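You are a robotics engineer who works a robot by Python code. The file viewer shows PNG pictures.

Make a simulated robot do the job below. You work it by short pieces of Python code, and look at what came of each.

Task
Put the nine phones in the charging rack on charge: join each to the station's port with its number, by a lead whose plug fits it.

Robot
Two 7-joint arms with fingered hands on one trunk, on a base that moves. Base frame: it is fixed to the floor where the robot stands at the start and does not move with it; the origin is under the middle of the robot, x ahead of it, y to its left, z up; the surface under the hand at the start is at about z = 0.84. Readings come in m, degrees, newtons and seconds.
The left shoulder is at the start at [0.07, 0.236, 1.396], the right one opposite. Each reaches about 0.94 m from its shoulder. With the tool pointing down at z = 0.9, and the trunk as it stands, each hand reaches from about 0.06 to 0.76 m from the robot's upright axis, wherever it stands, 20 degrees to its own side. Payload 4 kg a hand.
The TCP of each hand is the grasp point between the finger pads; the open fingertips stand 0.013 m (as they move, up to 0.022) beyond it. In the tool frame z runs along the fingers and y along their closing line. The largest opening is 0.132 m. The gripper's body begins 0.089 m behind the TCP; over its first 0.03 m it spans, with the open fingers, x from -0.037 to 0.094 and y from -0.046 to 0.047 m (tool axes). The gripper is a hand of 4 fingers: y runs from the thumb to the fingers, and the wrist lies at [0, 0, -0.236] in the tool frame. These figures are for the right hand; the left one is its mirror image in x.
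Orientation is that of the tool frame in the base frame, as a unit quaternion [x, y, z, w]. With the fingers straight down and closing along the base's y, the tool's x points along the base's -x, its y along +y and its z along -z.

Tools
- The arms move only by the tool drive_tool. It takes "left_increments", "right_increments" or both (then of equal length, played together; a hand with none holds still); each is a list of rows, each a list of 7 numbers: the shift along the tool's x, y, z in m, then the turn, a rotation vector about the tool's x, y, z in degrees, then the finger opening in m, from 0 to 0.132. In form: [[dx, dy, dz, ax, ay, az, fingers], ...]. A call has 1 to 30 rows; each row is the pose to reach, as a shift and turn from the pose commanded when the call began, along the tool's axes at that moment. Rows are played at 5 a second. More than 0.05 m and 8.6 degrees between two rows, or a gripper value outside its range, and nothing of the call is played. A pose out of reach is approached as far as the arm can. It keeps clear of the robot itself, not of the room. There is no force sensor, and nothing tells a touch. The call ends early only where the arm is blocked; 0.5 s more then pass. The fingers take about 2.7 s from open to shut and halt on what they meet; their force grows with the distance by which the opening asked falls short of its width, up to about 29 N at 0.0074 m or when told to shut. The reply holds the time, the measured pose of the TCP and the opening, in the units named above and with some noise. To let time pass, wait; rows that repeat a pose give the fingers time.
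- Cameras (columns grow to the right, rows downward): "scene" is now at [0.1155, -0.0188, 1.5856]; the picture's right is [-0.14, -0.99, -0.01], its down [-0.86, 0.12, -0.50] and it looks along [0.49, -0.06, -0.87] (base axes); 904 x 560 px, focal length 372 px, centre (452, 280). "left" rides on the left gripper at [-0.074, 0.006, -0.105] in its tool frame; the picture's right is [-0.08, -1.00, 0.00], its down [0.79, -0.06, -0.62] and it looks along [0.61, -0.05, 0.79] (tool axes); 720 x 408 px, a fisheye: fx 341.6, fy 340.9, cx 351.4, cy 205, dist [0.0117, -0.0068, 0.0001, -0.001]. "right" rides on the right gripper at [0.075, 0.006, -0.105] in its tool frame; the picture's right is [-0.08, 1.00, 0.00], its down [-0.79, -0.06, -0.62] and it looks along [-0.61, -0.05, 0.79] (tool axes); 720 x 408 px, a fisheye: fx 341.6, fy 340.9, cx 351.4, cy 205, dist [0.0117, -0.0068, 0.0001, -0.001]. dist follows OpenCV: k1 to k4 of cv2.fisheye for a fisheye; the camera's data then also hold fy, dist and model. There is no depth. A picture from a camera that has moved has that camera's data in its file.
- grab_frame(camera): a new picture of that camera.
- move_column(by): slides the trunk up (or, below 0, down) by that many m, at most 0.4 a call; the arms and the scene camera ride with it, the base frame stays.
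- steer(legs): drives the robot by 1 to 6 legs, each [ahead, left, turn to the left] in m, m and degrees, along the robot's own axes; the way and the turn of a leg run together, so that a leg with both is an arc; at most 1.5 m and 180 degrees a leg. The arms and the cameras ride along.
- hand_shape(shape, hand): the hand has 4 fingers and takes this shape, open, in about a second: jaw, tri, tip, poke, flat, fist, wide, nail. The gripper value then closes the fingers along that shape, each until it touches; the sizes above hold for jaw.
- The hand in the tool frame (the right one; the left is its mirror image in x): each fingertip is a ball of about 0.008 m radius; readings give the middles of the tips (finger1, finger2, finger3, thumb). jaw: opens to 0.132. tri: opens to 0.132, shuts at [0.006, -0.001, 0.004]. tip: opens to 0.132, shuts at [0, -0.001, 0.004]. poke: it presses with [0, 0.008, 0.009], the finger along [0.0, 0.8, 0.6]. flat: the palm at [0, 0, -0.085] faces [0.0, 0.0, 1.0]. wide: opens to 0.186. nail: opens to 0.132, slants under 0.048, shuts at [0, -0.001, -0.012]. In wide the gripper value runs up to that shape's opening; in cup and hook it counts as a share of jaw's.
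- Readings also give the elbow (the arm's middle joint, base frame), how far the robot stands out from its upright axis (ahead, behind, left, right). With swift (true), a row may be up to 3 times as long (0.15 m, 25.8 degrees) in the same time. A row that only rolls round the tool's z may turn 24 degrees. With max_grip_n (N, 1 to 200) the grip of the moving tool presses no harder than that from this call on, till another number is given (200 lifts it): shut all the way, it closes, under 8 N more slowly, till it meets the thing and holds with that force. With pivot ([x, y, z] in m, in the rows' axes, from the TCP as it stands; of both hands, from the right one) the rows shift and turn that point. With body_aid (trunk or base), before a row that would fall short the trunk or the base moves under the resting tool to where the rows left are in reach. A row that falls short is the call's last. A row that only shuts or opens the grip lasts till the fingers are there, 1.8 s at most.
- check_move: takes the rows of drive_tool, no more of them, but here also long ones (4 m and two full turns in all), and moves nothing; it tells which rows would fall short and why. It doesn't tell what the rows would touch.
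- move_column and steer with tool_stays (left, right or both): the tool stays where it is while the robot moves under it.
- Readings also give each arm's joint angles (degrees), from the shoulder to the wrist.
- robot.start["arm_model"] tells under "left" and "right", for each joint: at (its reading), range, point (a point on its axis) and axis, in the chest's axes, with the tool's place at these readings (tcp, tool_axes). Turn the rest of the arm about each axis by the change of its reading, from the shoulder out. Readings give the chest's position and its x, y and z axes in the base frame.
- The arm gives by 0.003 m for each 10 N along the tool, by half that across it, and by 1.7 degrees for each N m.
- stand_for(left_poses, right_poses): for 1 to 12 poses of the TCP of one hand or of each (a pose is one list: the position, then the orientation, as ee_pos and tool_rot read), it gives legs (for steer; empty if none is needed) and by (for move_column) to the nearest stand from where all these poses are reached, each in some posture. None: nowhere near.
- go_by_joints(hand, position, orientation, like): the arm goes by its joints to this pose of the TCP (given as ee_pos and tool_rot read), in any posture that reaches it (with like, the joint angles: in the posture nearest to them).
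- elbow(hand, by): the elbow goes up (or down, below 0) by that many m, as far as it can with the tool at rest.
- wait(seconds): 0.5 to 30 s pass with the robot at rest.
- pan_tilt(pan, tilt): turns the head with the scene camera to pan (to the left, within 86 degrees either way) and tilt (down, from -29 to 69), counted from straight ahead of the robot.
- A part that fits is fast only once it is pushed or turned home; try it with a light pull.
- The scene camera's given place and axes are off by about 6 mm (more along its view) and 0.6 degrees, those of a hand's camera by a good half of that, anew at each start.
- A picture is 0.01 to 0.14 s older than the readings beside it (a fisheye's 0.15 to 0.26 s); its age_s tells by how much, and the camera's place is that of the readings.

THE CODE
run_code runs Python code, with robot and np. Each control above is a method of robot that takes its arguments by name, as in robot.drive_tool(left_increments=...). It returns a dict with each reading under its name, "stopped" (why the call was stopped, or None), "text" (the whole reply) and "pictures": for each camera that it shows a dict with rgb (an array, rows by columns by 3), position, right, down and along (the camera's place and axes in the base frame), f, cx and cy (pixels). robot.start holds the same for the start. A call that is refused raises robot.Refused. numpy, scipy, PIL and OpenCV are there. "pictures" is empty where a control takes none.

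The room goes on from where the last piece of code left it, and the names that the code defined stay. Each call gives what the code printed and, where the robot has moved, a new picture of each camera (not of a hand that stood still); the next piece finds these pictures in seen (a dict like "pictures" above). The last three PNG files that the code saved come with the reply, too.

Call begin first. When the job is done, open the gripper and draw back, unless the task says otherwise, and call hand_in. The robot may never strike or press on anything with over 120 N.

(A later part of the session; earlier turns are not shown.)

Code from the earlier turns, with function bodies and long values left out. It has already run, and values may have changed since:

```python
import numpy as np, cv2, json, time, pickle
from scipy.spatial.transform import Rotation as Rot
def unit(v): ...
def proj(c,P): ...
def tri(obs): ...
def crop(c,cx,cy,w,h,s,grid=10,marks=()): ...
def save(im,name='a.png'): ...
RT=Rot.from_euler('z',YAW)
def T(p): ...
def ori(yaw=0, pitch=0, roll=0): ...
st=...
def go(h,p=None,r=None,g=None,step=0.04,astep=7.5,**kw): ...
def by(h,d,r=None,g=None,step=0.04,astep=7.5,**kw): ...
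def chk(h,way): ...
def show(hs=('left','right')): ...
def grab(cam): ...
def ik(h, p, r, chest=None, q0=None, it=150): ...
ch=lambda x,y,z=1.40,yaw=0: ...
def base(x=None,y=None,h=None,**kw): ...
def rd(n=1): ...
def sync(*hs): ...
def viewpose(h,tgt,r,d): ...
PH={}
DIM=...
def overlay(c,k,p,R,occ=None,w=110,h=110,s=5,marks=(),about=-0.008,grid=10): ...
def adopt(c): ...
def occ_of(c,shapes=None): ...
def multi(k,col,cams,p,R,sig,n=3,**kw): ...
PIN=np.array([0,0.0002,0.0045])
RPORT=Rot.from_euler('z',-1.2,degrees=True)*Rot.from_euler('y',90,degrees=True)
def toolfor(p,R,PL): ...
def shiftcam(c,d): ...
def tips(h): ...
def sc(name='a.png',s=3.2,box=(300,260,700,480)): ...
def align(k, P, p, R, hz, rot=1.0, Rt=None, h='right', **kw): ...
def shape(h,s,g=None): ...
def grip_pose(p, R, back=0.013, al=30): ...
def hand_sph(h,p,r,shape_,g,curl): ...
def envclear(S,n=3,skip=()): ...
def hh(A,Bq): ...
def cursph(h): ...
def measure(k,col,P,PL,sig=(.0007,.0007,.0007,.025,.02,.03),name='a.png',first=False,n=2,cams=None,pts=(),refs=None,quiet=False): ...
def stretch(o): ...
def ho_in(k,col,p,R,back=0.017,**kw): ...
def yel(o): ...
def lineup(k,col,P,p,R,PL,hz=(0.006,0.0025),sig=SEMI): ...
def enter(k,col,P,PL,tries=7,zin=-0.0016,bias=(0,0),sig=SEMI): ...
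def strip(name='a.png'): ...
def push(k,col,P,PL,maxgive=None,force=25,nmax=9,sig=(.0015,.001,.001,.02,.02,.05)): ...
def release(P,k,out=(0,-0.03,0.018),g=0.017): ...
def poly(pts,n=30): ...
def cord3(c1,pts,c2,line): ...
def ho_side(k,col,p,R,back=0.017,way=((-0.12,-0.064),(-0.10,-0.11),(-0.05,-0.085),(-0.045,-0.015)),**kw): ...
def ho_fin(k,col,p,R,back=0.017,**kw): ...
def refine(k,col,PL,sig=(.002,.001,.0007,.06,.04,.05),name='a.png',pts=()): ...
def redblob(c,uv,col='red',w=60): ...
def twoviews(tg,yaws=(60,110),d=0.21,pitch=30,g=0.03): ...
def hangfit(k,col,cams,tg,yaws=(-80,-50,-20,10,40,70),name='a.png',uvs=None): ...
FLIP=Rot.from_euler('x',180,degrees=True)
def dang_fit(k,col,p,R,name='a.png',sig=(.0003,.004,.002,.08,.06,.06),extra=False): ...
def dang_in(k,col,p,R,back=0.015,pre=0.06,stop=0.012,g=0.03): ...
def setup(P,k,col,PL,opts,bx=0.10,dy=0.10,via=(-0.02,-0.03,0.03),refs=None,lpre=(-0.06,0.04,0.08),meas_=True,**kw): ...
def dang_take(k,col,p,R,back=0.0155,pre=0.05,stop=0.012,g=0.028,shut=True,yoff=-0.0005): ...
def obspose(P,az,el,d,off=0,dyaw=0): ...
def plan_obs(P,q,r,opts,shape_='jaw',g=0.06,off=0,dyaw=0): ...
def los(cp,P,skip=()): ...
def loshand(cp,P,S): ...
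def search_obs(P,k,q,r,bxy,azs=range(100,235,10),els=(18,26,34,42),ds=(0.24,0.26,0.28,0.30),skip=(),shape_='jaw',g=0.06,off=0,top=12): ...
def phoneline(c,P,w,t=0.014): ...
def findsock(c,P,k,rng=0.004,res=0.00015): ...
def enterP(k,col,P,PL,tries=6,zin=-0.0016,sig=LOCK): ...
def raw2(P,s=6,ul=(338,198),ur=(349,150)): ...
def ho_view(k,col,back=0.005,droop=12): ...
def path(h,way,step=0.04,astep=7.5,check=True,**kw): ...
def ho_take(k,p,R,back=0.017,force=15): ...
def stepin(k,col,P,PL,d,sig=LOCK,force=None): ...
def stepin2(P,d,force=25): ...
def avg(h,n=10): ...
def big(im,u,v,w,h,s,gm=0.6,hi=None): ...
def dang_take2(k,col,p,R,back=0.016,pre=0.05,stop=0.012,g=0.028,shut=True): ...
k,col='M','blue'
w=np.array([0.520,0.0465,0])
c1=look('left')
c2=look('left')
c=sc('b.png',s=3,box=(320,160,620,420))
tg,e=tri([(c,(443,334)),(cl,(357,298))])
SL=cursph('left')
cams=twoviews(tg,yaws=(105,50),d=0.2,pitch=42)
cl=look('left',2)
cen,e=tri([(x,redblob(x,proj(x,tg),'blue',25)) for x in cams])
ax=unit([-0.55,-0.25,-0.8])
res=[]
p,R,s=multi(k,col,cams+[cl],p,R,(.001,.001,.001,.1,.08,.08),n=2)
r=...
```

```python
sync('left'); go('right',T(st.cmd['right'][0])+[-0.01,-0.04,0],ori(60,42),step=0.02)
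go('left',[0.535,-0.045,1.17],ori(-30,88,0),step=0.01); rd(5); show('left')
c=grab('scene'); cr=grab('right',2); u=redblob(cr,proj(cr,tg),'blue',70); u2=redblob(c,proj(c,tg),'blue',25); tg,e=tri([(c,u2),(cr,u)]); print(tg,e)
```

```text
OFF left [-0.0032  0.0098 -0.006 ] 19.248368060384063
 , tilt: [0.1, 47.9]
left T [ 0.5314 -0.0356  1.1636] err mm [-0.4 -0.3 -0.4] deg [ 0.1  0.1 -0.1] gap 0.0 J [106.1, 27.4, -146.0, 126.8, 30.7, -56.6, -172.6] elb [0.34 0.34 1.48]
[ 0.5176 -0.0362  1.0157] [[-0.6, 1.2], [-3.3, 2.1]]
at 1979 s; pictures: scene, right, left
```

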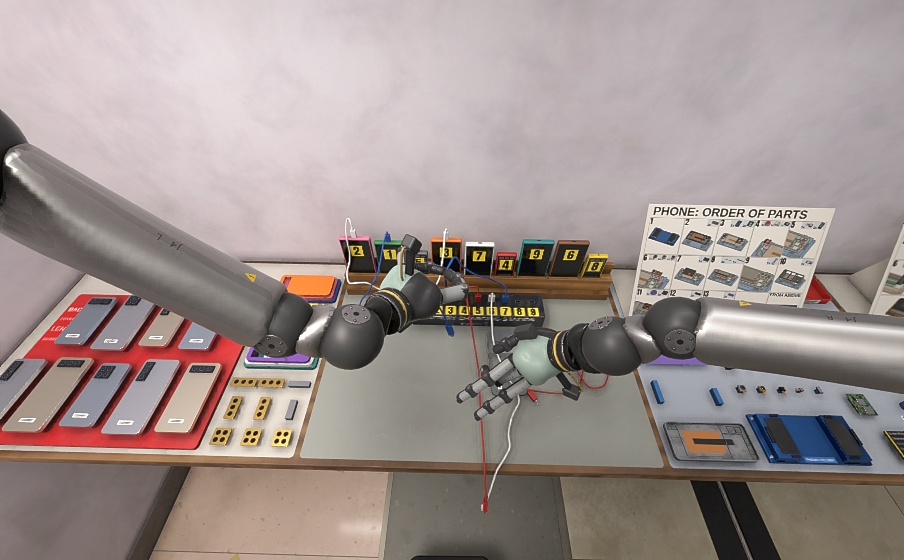

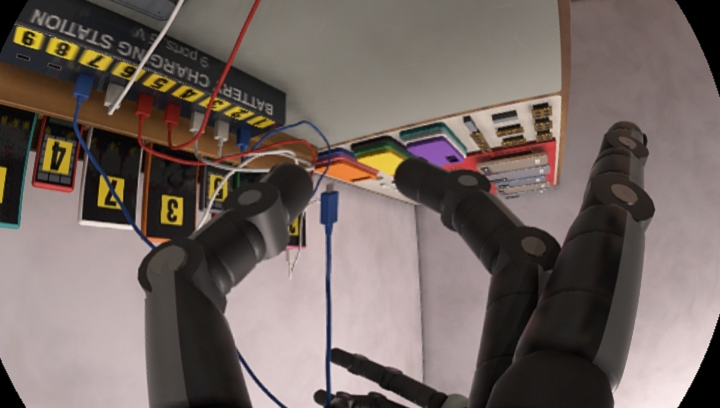

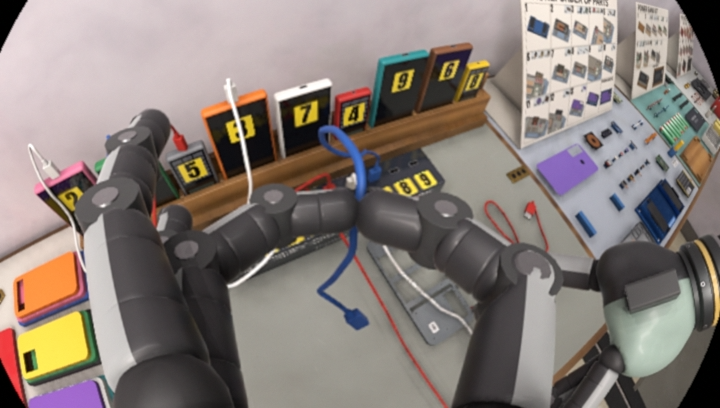

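```python
cams=twoviews(tg,yaws=(50,105),d=0.2,pitch=42); cl=look('left',2)
cen,e=tri([(x,redblob(x,proj(x,tg),'blue',25)) for x in cams]); Rg=R*FLIP
p,R,s=multi(k,col,cams,cen+Rg.apply([0.011,0,0]),Rg,(.002,.002,.002,.2,.15,.15),n=3,prior=0.002); print(p,'axis',np.round(R.apply([1,0,0]),2),'normal',np.round(R.apply([0,0,1]),2),s)
save(np.hstack([stretch(overlay(x,k,p,R,occ_of(x),w=80,h=90,s=6)) for x in cams+[cl]]),'a.png')
for al in (30,35,40,45):
    q,r,sd=grip_pose(p,R,back=0.016,al=al); S=hand_sph('right',q,r,'tip',0.028,None); print(al,'z',np.round(T(r.apply([0,0,1])),2),hh(S,cursph('left')),envclear(S,1),ik('right',q,r))
```

```text
[ 0.5076 -0.0445  1.0061] axis [-0.31 -0.37 -0.88] normal [ 0.95 -0.09 -0.3 ] 2.984518202778426
30 z [-0.29  0.15 -0.95] -13 [(151, 'plug3')] (array([  96.,    2., -124.,   64.,  -60.,   38.,  -17.]), 0.0, 23)
35 z [-0.27  0.23 -0.93] -7 [(150, 'plug4')] (array([  95.,    7., -120.,   68.,  -57.,   35.,  -17.]), 0.0, 27)
40 z [-0.26  0.31 -0.91] 0 [(150, 'plug3')] (array([  93.,   12., -117.,   71.,  -55.,   33.,  -17.]), 0.0, 29)
45 z [-0.24  0.4  -0.89] 8 [(149, 'plug4')] (array([  91.,   17., -114.,   74.,  -52.,   31.,  -17.]), 0.0, 32)
at 1983 s; pictures: scene, right, a.png
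```

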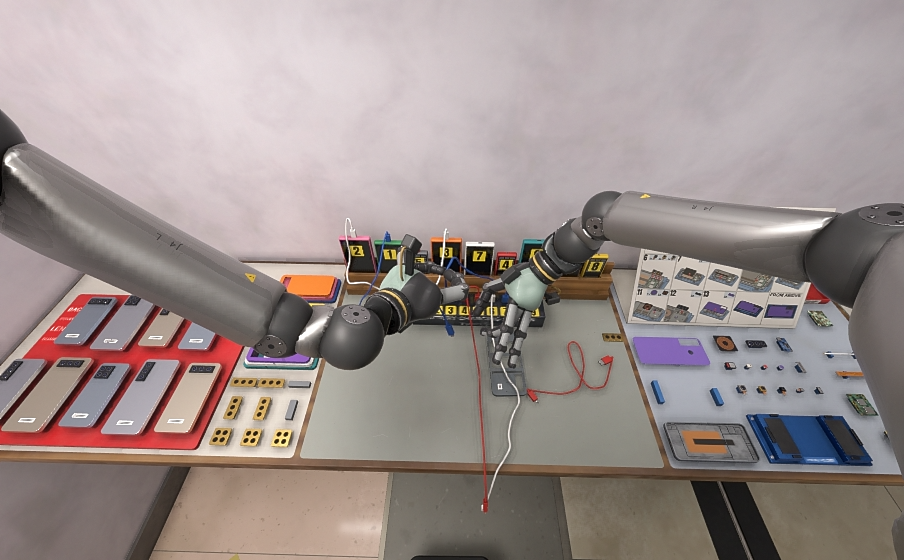

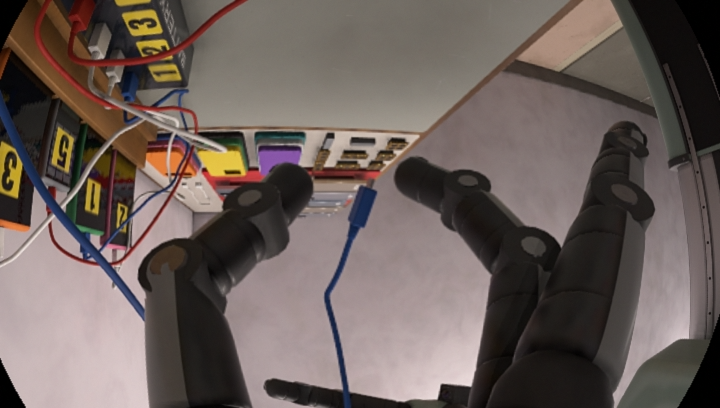

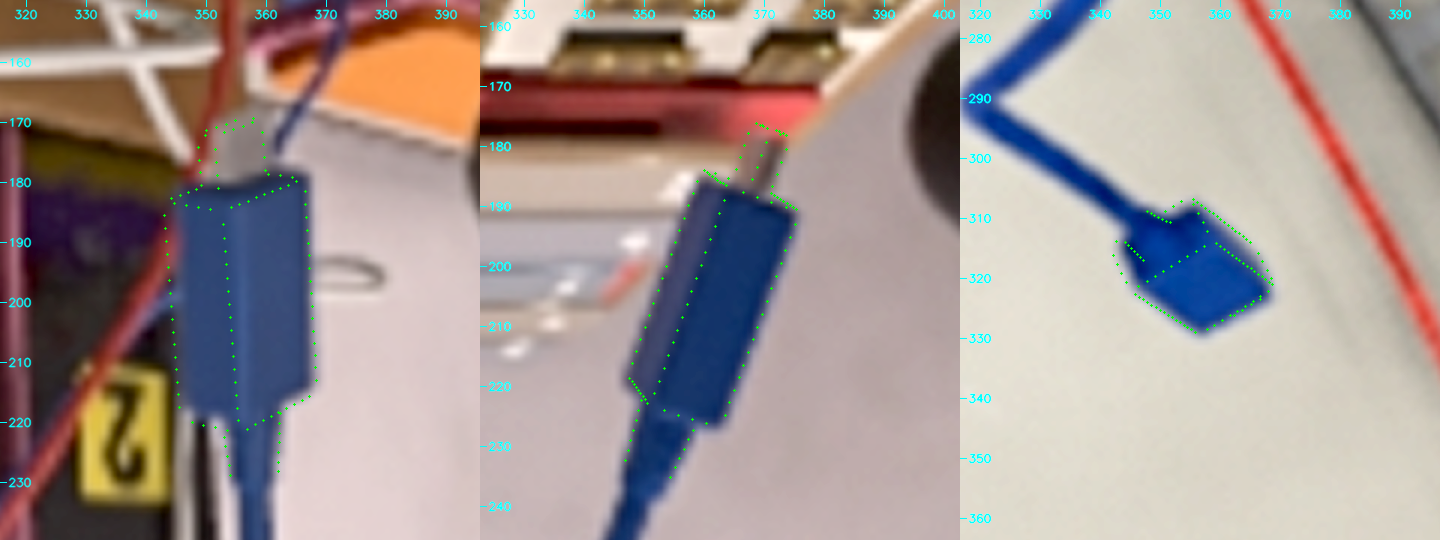

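```python
SL=cursph('left')
for al in (40,43,46):
    q,r,sd=grip_pose(p,R,back=0.016,al=al); S=hand_sph('right',q,r,'tip',0.028,None)
    Dm=np.linalg.norm(S[0][:,None]-SL[0][None],axis=2)-S[1][:,None]-SL[1][None]; i,j=np.unravel_index(Dm.argmin(),Dm.shape); rr=RT.inv()*r
    print(al,round(Dm.min()*1000),'right sphere',np.round(rr.inv().apply(S[0][i]-q),3),S[1][i],'left point in right tool',np.round(rr.inv().apply(SL[0][j]-q),3),SL[1][j])
    PLt=(rr.inv().apply(p-q),rr.inv()*R); q2,r2=toolfor(PH[7],RPORT,PLt); print('   at phone',envclear(hand_sph('right',q2,r2,'tip',0.016,None),4),ik('right',q2,r2,ch(0.14,PH[7][1]+0.07,1.4)))
```

```text
40 0 right sphere [ 0.    -0.    -0.125] 0.047 left point in right tool [-0.041  0.04  -0.131] 0.0105
   at phone [(9, 'ph7'), (22, 'ph9'), (34, 'ph3'), (46, 'ph6')] (array([  85.,   35., -104.,   77.,  -43.,   28.,  -40.]), 0.0, 41)
43 5 right sphere [-0.     0.    -0.125] 0.047 left point in right tool [-0.044  0.044 -0.13 ] 0.0105
   at phone [(9, 'ph7'), (15, 'ph9'), (34, 'ph3'), (40, 'ph6')] (array([  83.,   37., -103.,   76.,  -41.,   30.,  -41.]), 0.0, 43)
46 10 right sphere [ 0.    -0.    -0.125] 0.047 left point in right tool [-0.047  0.048 -0.129] 0.0105
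   at phone [(8, 'ph9'), (9, 'ph7'), (34, 'ph3'), (35, 'ph6')] (array([  82.,   37., -101.,   76.,  -40.,   32.,  -42.]), 0.0, 44)
at 1983 s; pictures: none, as the robot has not moved
```

```python
def dang_take2(k,col,p,R,back=0.016,pre=0.05,stop=0.012,g=0.028,shut=True,al=30):
    cen=p+R.apply([-0.011,0,0]); q,r,sd=grip_pose(p,R,back=back,al=al); sync('right'); ims=[]
    path('right',[(q+pre*sd,r,g)],step=0.02); adopt(look('right')); go('right',q+stop*sd,r,step=0.008)
    for i in range(2):
        p1,R=dang_fit(k,col,p,R,sig=(.002,.003,.003,.08,.08,.02),name=None); ims.append(stretch(overlay(st.cr,k,p1,R,occ_of(st.cr),w=130,h=120,s=3.5)))
        c1=p1+R.apply([-0.011,0,0]); u=unit(c1-st.cr['position']); dd=u@(c1-cen); p=p1-u*dd*0.85
        e=np.array([-back,0,0])-R.inv().apply(st.cr['tp']+st.cr['tr'].apply(PIN)-p); print('  depth diff %.1f'%(dd*1000),'e',np.round(e*1000,1),'hands',hh(cursph('left'),cursph('right')))
        if i==0: by('right',R.apply(e),g=0.02,step=0.004)
    st.pR=(p,R); st.ee=e; save(np.hstack(ims),'a.png')
    if np.abs(e).max()>0.004 or not shut: print('not shut'); return
    return dang_shut(k,col,back)
def dang_shut(k,col,back):
    p,R=st.pR; e=st.ee
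    if np.abs(e).max()>0.001: by('right',R.apply(e))
    go('right',g=0.0,max_grip_n=15); rd(); print(tips('right'))
    cr=look('right'); Rn=cr['tr'].inv()*R; PL=(PIN+Rn.apply([back-0.001,0,0]),Rn)
    return refine(k,col if col!='white' else 'none',PL,sig=(.0012,.0003,.001,.08,.08,1e-4),name='b.png')
dang_take2(k,col,p,R,back=0.0155,al=44,shut=False,pre=0.06); show('left')
cl=grab('left',2); save(stretch(overlay(cl,k,*st.pR,occ_of(cl),w=120,h=110,s=5)),'b.png')
```

```text
plug [ 0.5063 -0.0457  1.0077] sc 1.91 pinch in plug [-13.7 -12.3   3.4] axis in tool [0.7  0.   0.72] normal [ 0.04 -1.   -0.04]
  depth diff -1.8 e [-1.5 13.8 -3.4] hands 17
plug [ 0.5069 -0.0453  1.008 ] sc 1.90 pinch in plug [-15.5   2.1   1.2] axis in tool [0.71 0.   0.71] normal [ 0.06 -1.   -0.06]
  depth diff -1.6 e [ 0.3 -0.8 -1.2] hands 7
not shut
left T [ 0.5316 -0.0346  1.1632] err mm [-0.2  0.7 -0.8] deg [-0.   0.2 -0.2] gap 0.0 J [106.4, 27.6, -145.9, 127.1, 30.4, -56.7, -172.5] elb [0.34 0.34 1.49]
at 1990 s; pictures: scene, right, a.png, b.png
```

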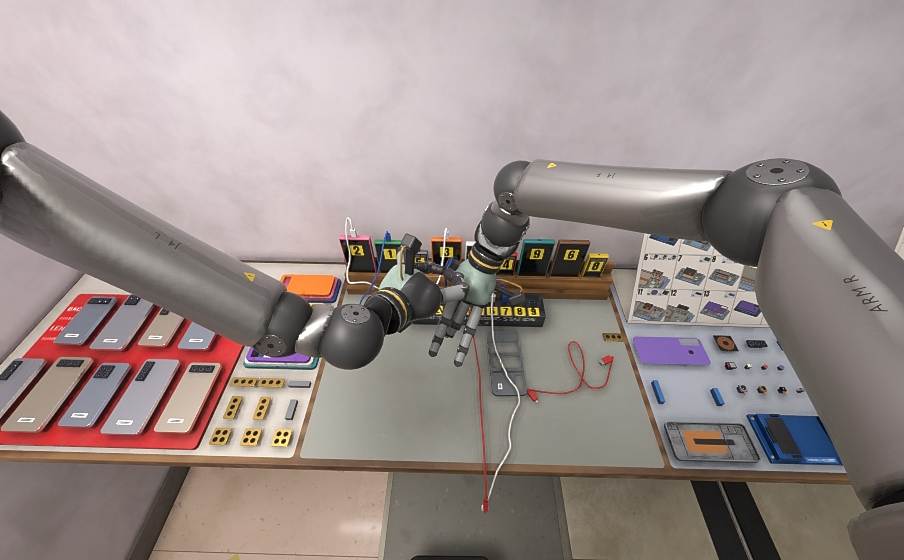

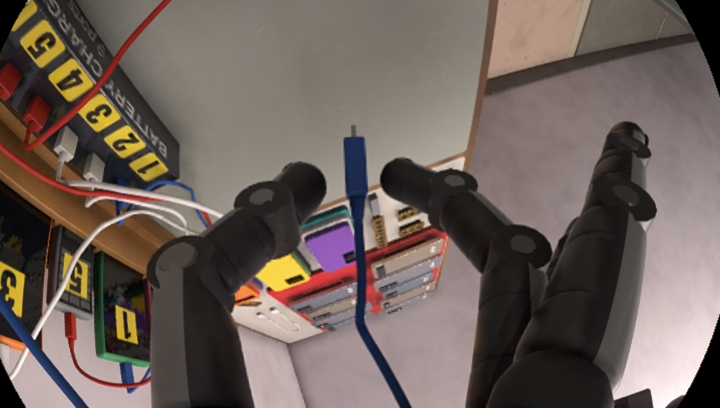

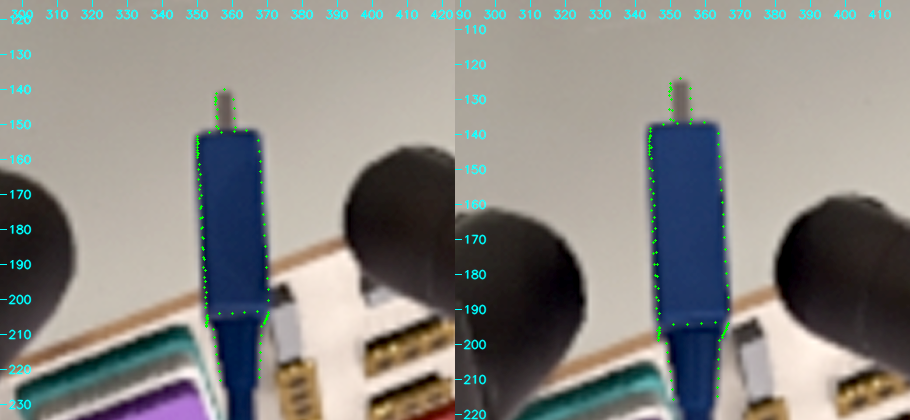

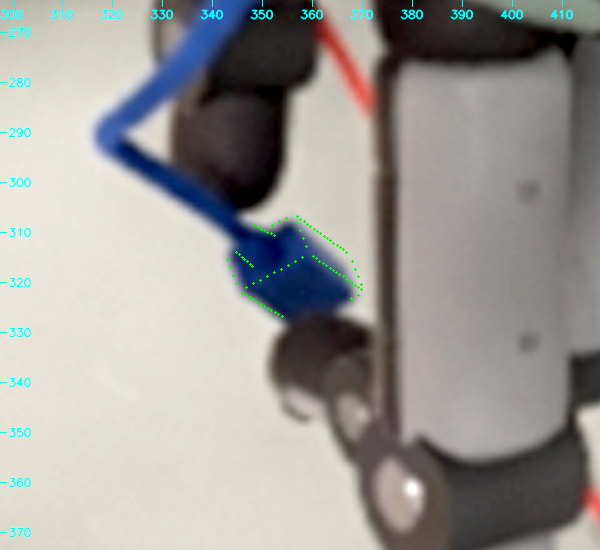

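```python
PL=dang_shut(k,col,0.0155)
sync('left'); by('left',[-0.012,0.025,-0.012],step=0.008); go('left',g=0.025); by('left',[-0.05,0.05,0.0],step=0.015); by('left',[-0.02,0.08,0.03],step=0.03)
PL=refine(k,col,PL,sig=(.0012,.0005,.001,.08,.08,.03))
```

```text
(0.0014, [[23, 90, -2], [0, 8, 5], [-23, 90, -3], [0, -9, 2]])
sc 1.03 pinch/plug [-14.6  -0.    2.9] turn [-0.9 -5.2 -0. ] axis in tool [ 0.71 -0.09  0.7 ]
Traceback (most recent call last):
  File "code275", line 2, in <module>
    sync('left'); by('left',[-0.012,0.025,-0.012],step=0.008); go('left',g=0.025); by('left',[-0.05,0.05,0.0],step=0.015); by('left',[-0.02,0.08,0.03],step=0.03)
                  ~~^^^^^^^^^^^^^^^^^^^^^^^^^^^^^^^^^^^^^^^^^
RuntimeError: left hand would fall short: row 1 (row 1: joint 3, 7 at its end (1 is at the shoulder); short by 0.022 m and 1.0 degrees; another posture of the arm reaches the last pose; with body_aid the robot looks for a place from which the rows are in reach)
left fingertips at the last pose, as now bent (base frame): [[0.558, -0.116, 1.171], [0.491, -0.151, 1.155], [0.547, -0.104, 1.128], [0.479, -0.16, 1.156]]
at 1993 s; pictures: scene, right, b.png
```

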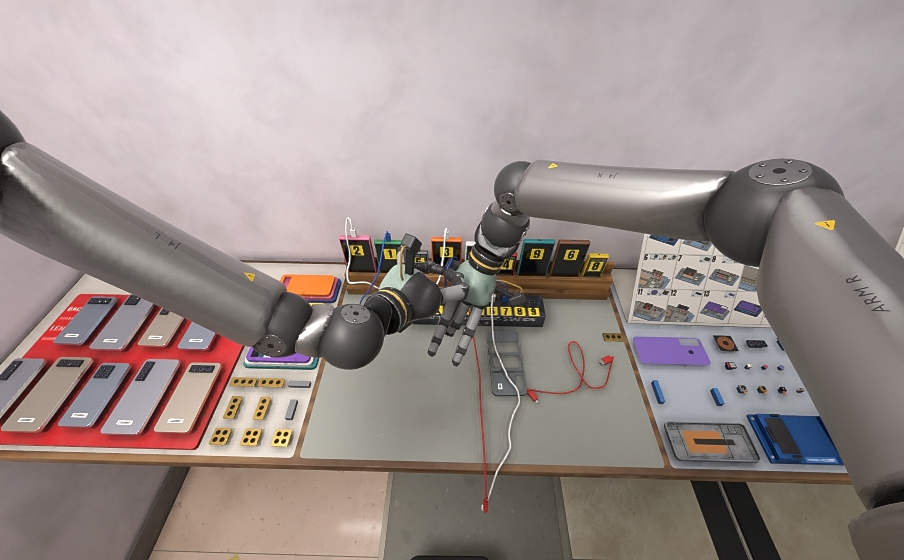

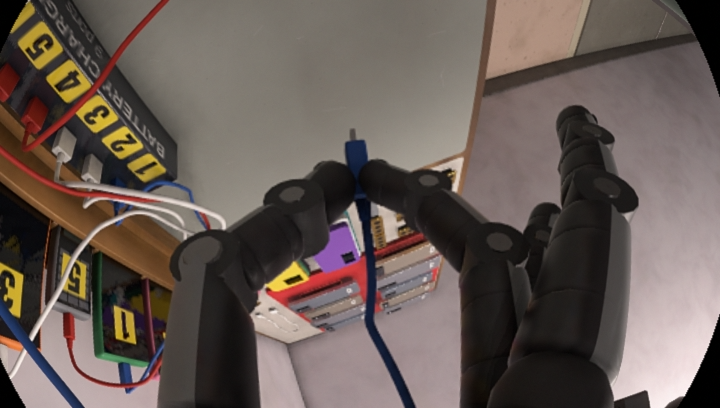

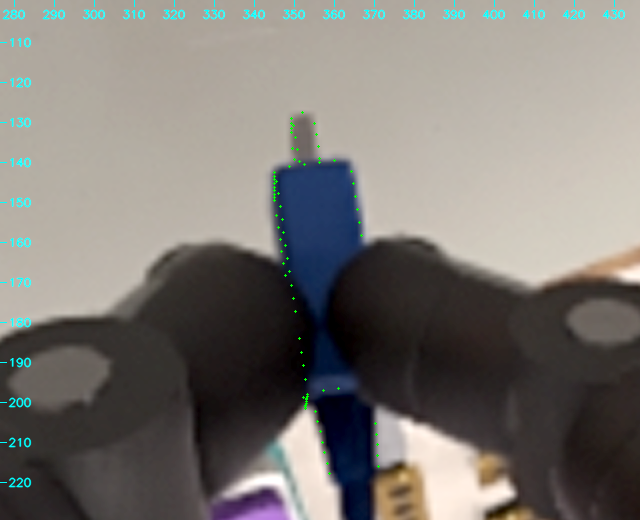

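```python
cl=look('left',3); cr=grab('right',3); print(tips('right'))
tp=cr['tp']+cr['tr'].apply(np.array(st.r['right_fingertips'])[[1,3]])
o=stretch(overlay(cl,k,*st.pR,None,w=100,h=100,s=7,marks=[proj(cl,tp)]))
save(o,'a.png'); print(proj(cl,tp),proj(cr,tp))
```

```text
(0.0014, [[23, 82, 2], [0, 8, 5], [-23, 83, 2], [0, -9, 2]])
[[357.1201 326.567 ]
 [348.9528 307.3478]] [[372.7206 180.6818]
 [328.7503 186.8738]]
at 1994 s; pictures: scene, a.png
```

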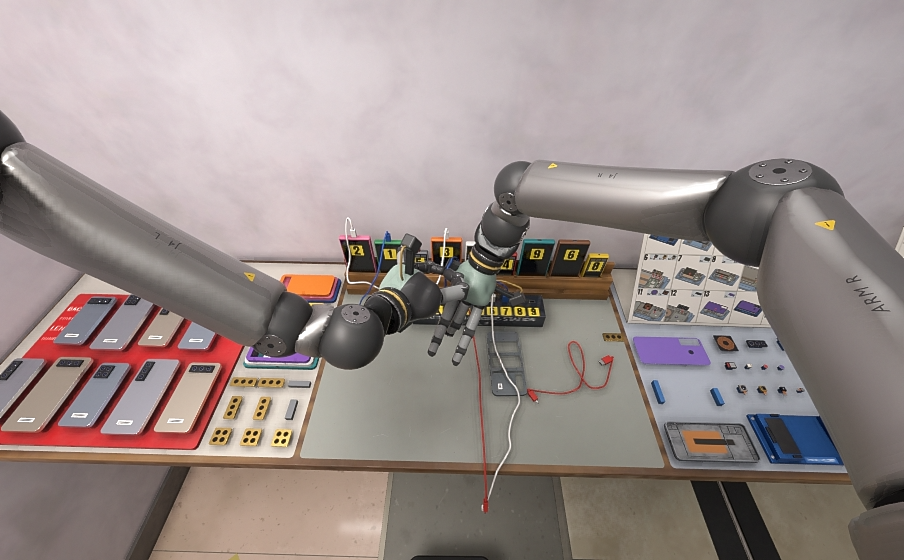

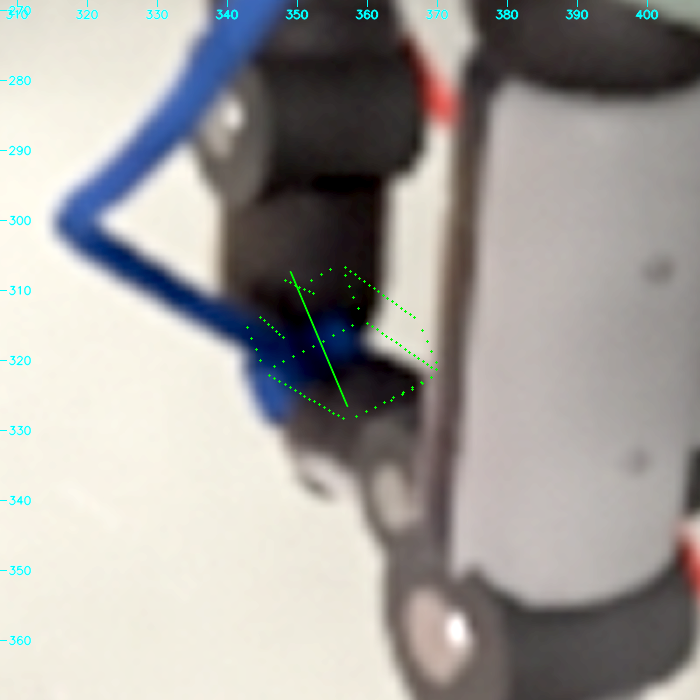

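```python
go('right',g=0.02); rd(2); p,R=st.pR
p1,R1=dang_fit(k,col,p,R,sig=(.002,.003,.003,.08,.08,.02),name=None); ims=[stretch(overlay(st.cr,k,p1,R1,occ_of(st.cr),w=110,h=120,s=3.5))]
e=np.array([-0.0155,0.0,-0.0015])-st.e; e[1]=0.0035; print(np.round(e*1000,1)); by('right',R.apply(e),g=0.011,step=0.003)
dang_fit(k,col,p1,R1,sig=(.002,.003,.003,.08,.08,.02),name=None); ims.append(stretch(crop(st.cr,352,175,110,120,3.5,10))); cl=grab('left',2); l1=stretch(crop(cl,355,315,70,70,7,10))
go('right',g=0.0,max_grip_n=5); rd(); print(tips('right')); ims.append(stretch(crop(grab('right',2),352,175,110,120,3.5,10))); cl=grab('left',2)
save(np.hstack(ims),'a.png'); save(np.hstack([l1,stretch(crop(cl,355,315,70,70,7,10))]),'b.png'); print(hh(cursph('left'),cursph('right')))
```

```text
plug [ 0.5071 -0.0451  1.008 ] sc 1.88 pinch in plug [-14.9   2.4  -1.2] axis in tool [0.72 0.01 0.69] normal [ 0.08 -0.99 -0.07]
[-0.6  3.5 -0.3]
plug [ 0.5072 -0.0453  1.0095] sc 1.40 pinch in plug [-15.6   6.2  -2.2] axis in tool [ 0.73 -0.02  0.68] normal [ 0.07 -0.99 -0.1 ]
(0.008, [[23, 87, 0], [0, 9, 3], [-24, 86, 0], [0, -13, 3]])
3
at 1999 s; pictures: scene, right, a.png, b.png
```

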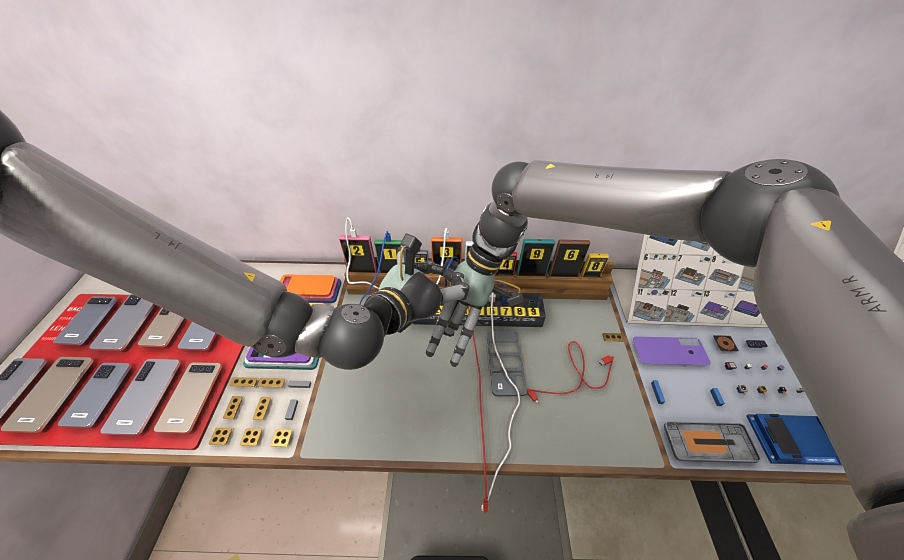

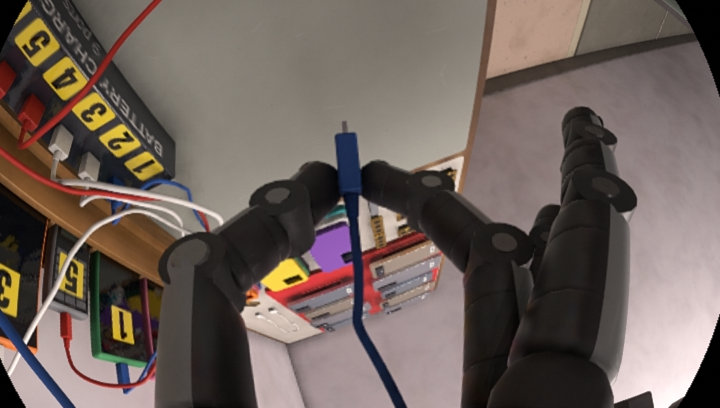

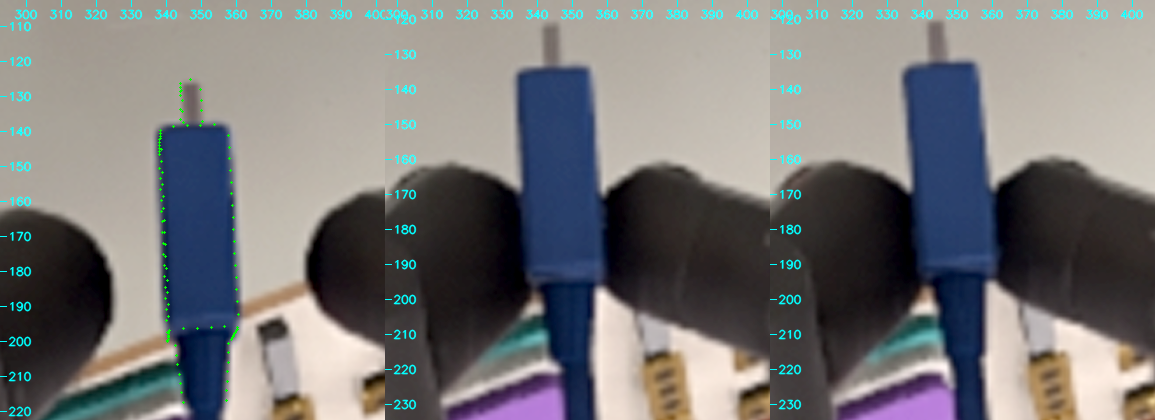

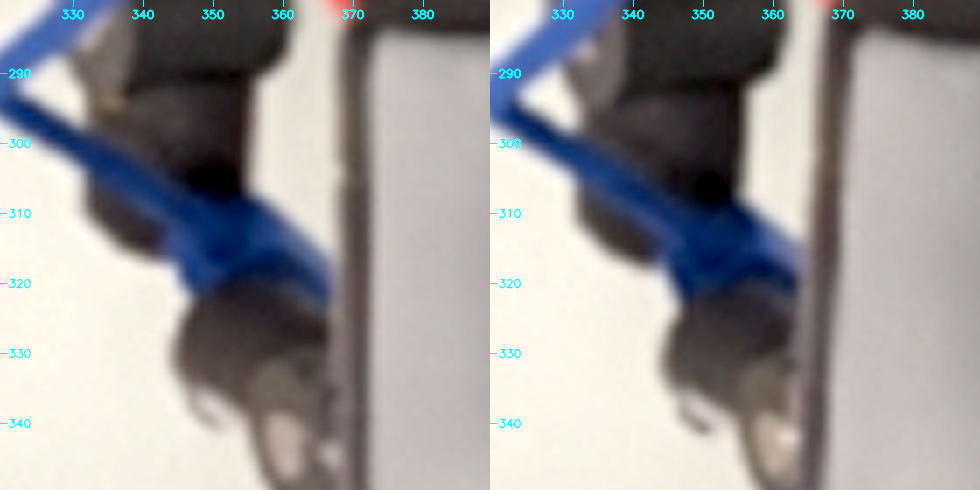

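```python
go('right',g=0.012); by('right',R.apply([0,-0.0027,0])); rd()
go('right',g=0.0,max_grip_n=4); rd(); print(tips('right')); ims=[stretch(crop(grab('right',2),352,175,110,120,3.5,10))]
go('right',g=0.0,max_grip_n=8); rd(); print(tips('right'))
go('right',g=0.0,max_grip_n=13); rd(); print(tips('right')); ims.append(stretch(crop(grab('right',2),352,175,110,120,3.5,10))); cl=grab('left',2)
ims.append(stretch(crop(cl,355,315,60,60,7,10))); save(np.hstack(ims),'a.png')
cr=look('right'); Rn=cr['tr'].inv()*R; PL=(PIN+Rn.apply([0.0155,-0.002,0]),Rn); PL=refine(k,col,PL,sig=(.0012,.002,.001,.08,.08,1e-4),name='b.png')
```

```text
(0.0034, [[22, 88, -1], [0, 9, 6], [-23, 92, -3], [0, -13, 3]])
(0.0022, [[23, 78, 4], [0, 9, 6], [-24, 84, 0], [0, -12, 4]])
(0.0029, [[23, 78, 4], [1, 8, 5], [-22, 78, 5], [0, -12, 2]])
sc 1.23 pinch/plug [-15.7   1.7  -0.7] turn [ 0.3 -4.2 -0. ] axis in tool [ 0.71 -0.07  0.7 ]
at 2006 s; pictures: scene, right, a.png, b.png
```

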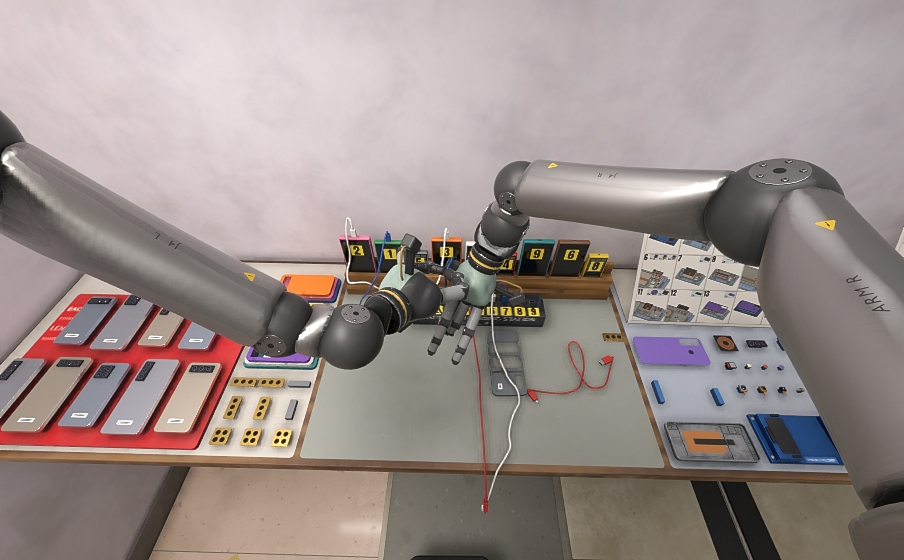

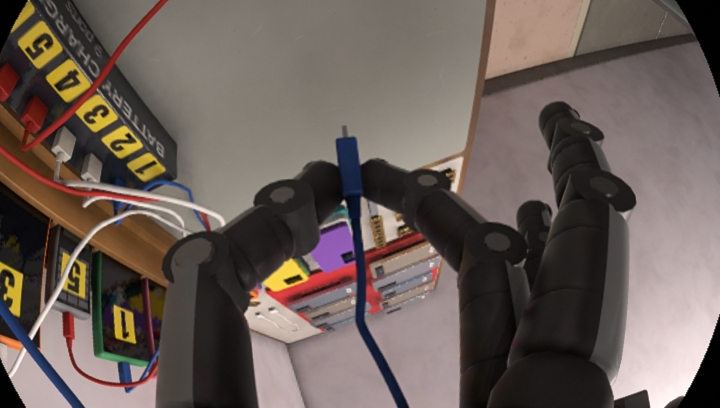

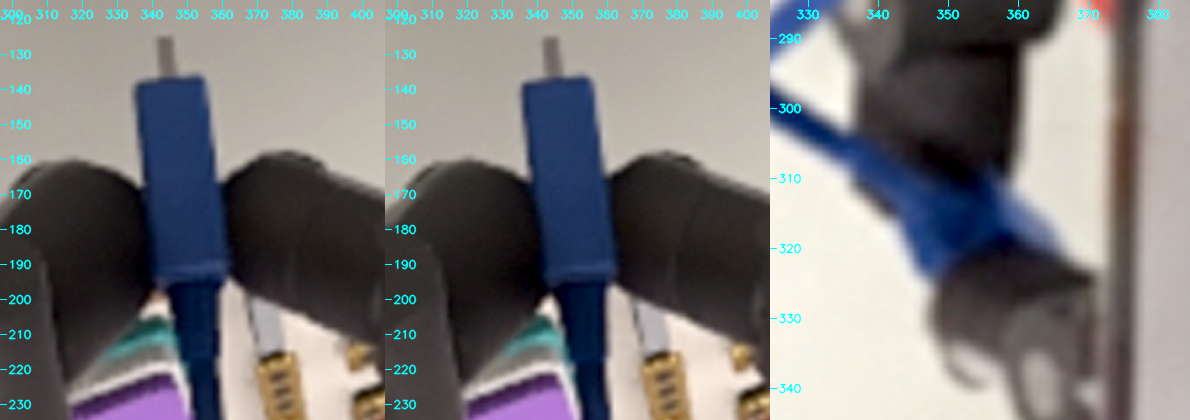

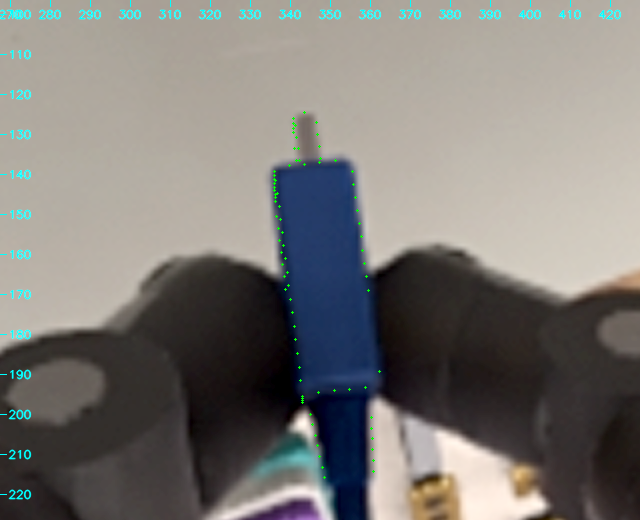

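```python
by('right',[0,-0.022,0.012],step=0.008); sync('left'); go('left',g=0.025)
by('right',[0,-0.02,0.0],step=0.01)
way=[([0.49,0.0,1.17],ori(-25,55),None),([0.47,0.08,1.20],ori(0,30),None)]; print(chk('left',way)[:200])
path('left',way,step=0.015); show()
PL=refine(k,col,PL,sig=(.0012,.001,.001,.08,.08,.03))
```

```text
every row is in reach
left fingertips at the last pose, as now bent (base frame): [[0.516, 0.034, 1.221], [0.474, -0.039, 1.209], [0.478, 0.045, 1.198], [0.46, -0.081, 1.21]]
left T [0.4692 0.0799 1.2009] err mm [-0.8 -0.1  0.9] deg [ 0.  -0.2  0.1] gap 0.0252 J [125.6, 28.7, -117.6, 132.2, -67.8, -13.1, -80.1] elb [0.3  0.34 1.6 ]
right T [ 0.5095 -0.0798  1.0364] err mm [-0.8 -0.3 -1.1] deg [-0.   0.2 -0.1] gap 0.0029 J [90.9, 21.0, -110.3, 76.1, -58.8, 29.9, -21.4] elb [ 0.37 -0.38  1.42]
sc 1.24 pinch/plug [-15.7   1.8  -0.7] turn [ 0.   0.1 -1.4] axis in tool [ 0.73 -0.07  0.68]
at 2014 s; pictures: scene, right, left, a.png
```

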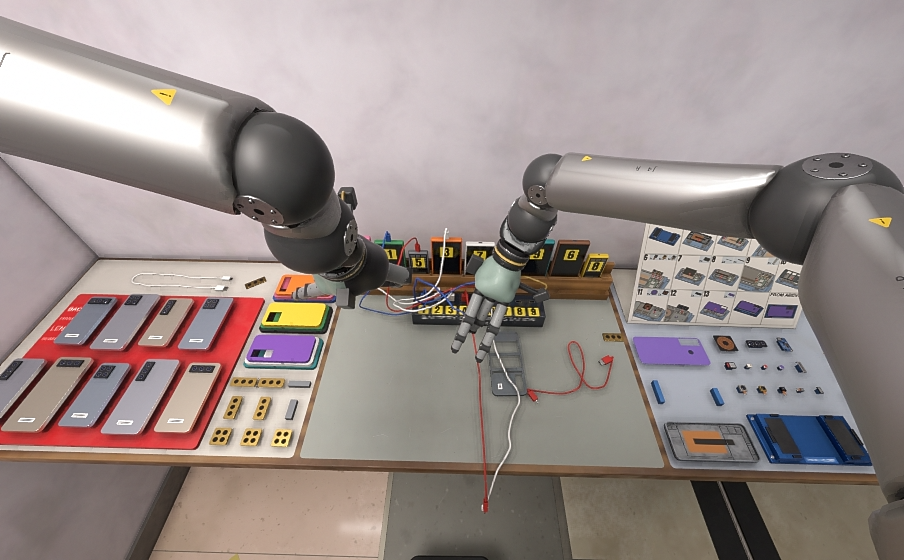

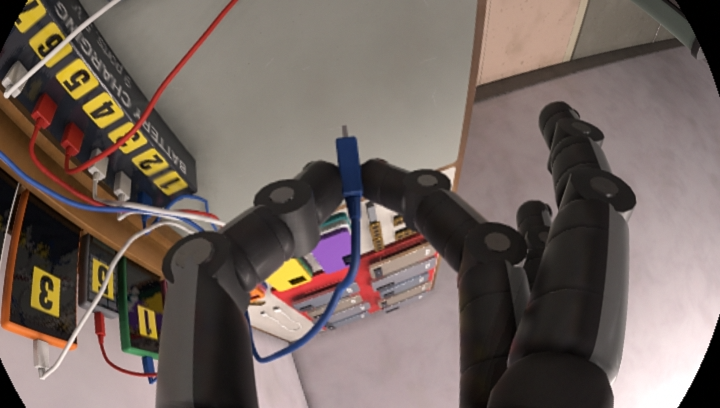

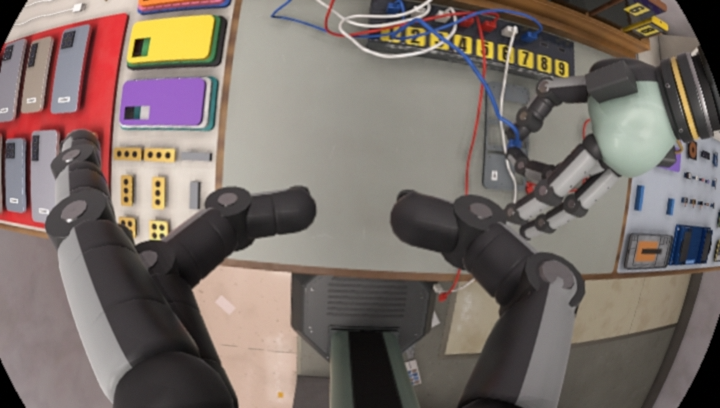

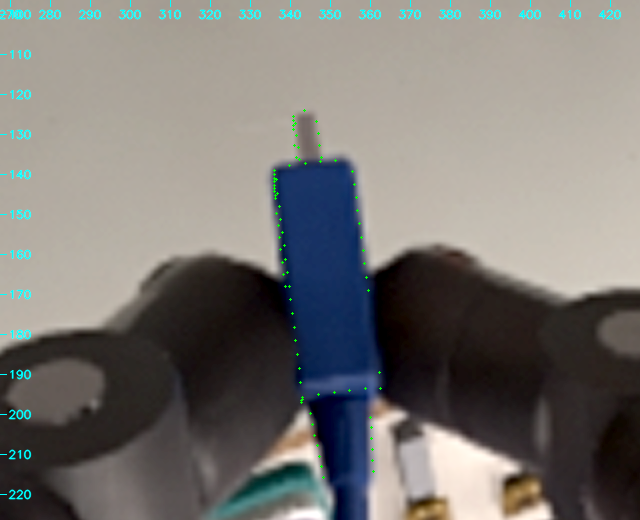

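```python
P=PH[7].copy(); st.Rt=RPORT
st.cords[3]=poly([(0.767,-0.032,1.06),(0.73,-0.02,1.03),(0.70,0.0,0.97),(0.66,0.04,0.94)],6)
q,r=toolfor(P+[0,0,DIM[k]['l']+0.015],st.Rt,PL)
print(q,envclear(hand_sph('right',q-[0,0,DIM[k]['l']+0.016],r,'tip',0.016,None),4))
print(ik('right',q,r,ch(0.14,P[1]+0.07,1.4)))
search_obs(P,k,q,r,(0.14,P[1]+0.07),azs=range(128,185,8),els=(26,34,42),skip=('ph7',))
```

```text
[ 0.7645 -0.1144  1.0558] [(5, 'ph9'), (6, 'ph7'), (30, 'ph3'), (35, 'ph6')]
(array([  86.,   33., -106.,   69.,  -42.,   43.,  -43.]), 0.0, 41)
az el d hands env los_hand los_env cord los_cord sin ik
(128, 26, 0.26, 31, 41, 8, 24, 32, 40, np.float64(0.59), (0.0, 32))
(128, 34, 0.26, 28, 41, 6, 26, 44, 45, np.float64(0.59), (0.0, 27))
(128, 42, 0.26, 29, 44, 4, 29, 48, 50, np.float64(0.59), (0.0, 24))
(136, 26, 0.26, 21, 50, 7, 28, 41, 49, np.float64(0.69), (0.0, 31))
(136, 34, 0.26, 19, 49, 5, 30, 49, 53, np.float64(0.69), (0.0, 26))
(144, 26, 0.28, 32, 80, 6, 32, 56, 58, np.float64(0.79), (0.0, 26))
(144, 34, 0.28, 32, 78, 4, 33, 70, 60, np.float64(0.79), (0.0, 25))
(152, 26, 0.28, 25, 91, 6, 36, 73, 67, np.float64(0.87), (0.0, 25))
(152, 34, 0.28, 28, 89, 3, 36, 80, 68, np.float64(0.87), (0.0, 24))
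(160, 26, 0.28, 18, 103, 5, 39, 83, 74, np.float64(0.93), (0.0, 23))
(160, 34, 0.28, 26, 100, 3, 39, 88, 74, np.float64(0.93), (0.0, 23))
(184, 26, 0.28, 26, 124, 5, 44, 119, 88, np.float64(1.0), (0.328, 0))
at 2014 s; pictures: none, as the robot has not moved
```

```python
pl,rl=obspose(P+[0,0,0.012],146,31,0.275); sync()
go('left',[0.50,0.12,1.22],ori(90,0),step=0.03); shape('left','jaw',0.06); go('left',pl+[-0.07,0.05,0.07],rl,step=0.03)
go('right',[0.57,-0.10,1.12],r,step=0.02)
print(base(0.14,P[1]+0.07,0,tool_stays='both')); sync()
path('right',[(q+[-0.06,0,0.06],r,None),(q+[-0.005,0,0.03],r,None),(q+[0,0,0.005],r,None)],step=0.012)
go('left',pl,rl,step=0.02); adopt(look('right')); st.sockuv={}
p,R,PL2=measure(k,col,P,PL,sig=(.0015,.002,.001,.12,.04,.08),first=True,n=4)
save(np.hstack([stretch(crop(c,*proj(c,P+[0,0,0.012]),90,100,5,10)) for c in st.cams]),'b.png')
```

```text
[ 0.1339 -0.0442  0.3   ]
l 0.89 [ 4.1 -4.7] r 0.64 [-0.4  4.9]  | sc 1.81 tip [ 0.2  1.8 23.7] rot [4.1 0.6 0.5] pinch/plug [-15.8   0.3  -0.9] give [-0.6  0.1  0.2]
at 2036 s; pictures: scene, right, left, a.png, b.png
```

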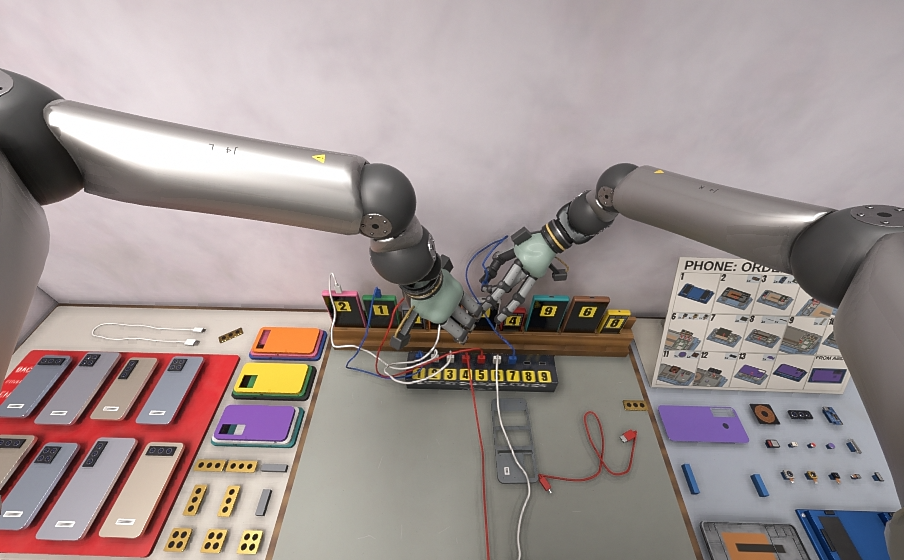

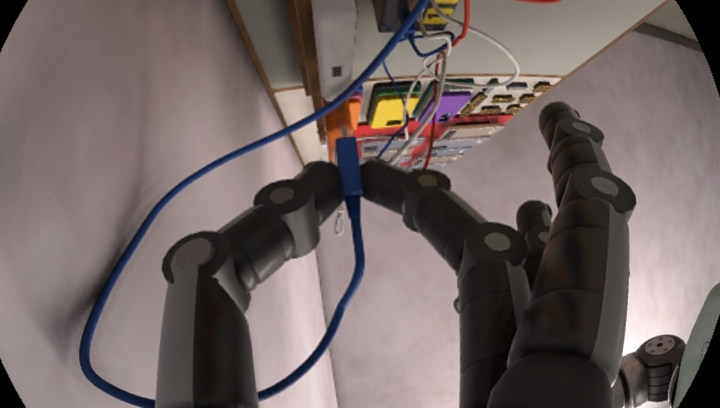

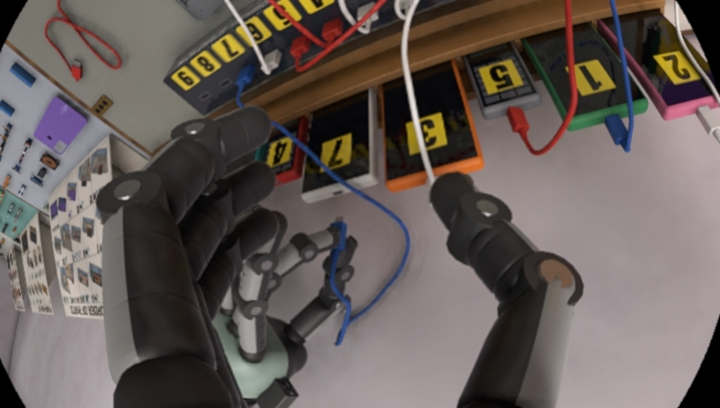

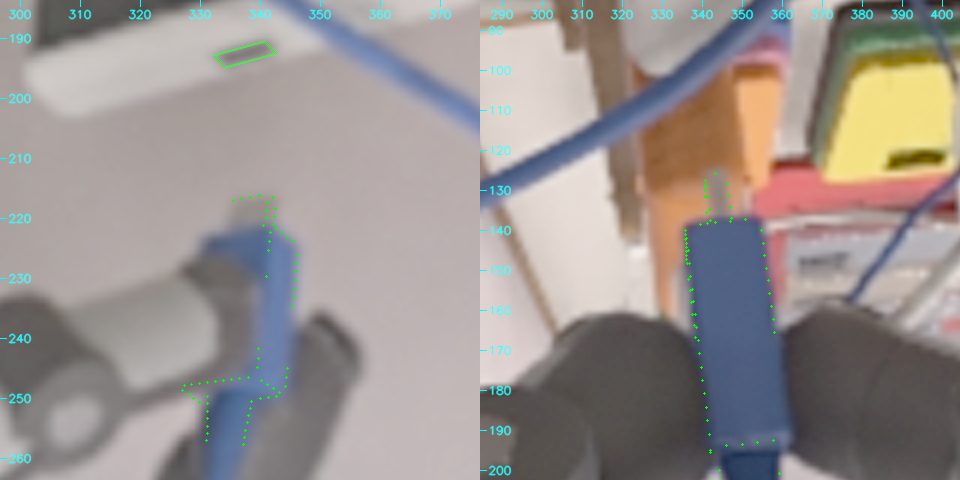

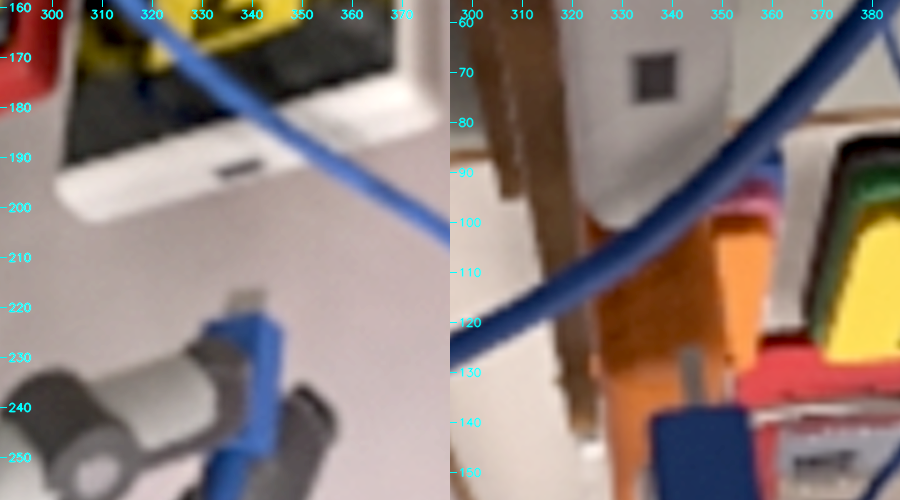

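```python
st.sockuv={'right':(336.6,71.0)}
p,R,PL2=measure(k,col,P,PL2,sig=(.0015,.0015,.001,.1,.04,.06),first=True,n=3,cams=st.cams); st.sockuv={}; PL=PL2
align(k,P,p,R,0.008,Rt=st.Rt); rd(); cams=[grab(h,2) for h in ('left','right')]
save(np.hstack([stretch(crop(c,*proj(shiftcam(c,st.X[c['name']]),P+[0,0,0.006]),60,60,8,10)) for c in cams]),'b.png'); print(envclear(cursph('right'),3))
```

```text
l 0.89 [ 4.1 -4.7] r 0.99 [-0.4  7.4]  | sc 1.84 tip [ 0.3  1.7 24.5] rot [2.3 0.5 0.7] pinch/plug [-15.9   0.4  -0.9] give [-0.6  0.1  0.2]
[(15, 'ph7'), (22, 'ph9'), (33, 'ph3')]
at 2038 s; pictures: scene, right, a.png, b.png
```

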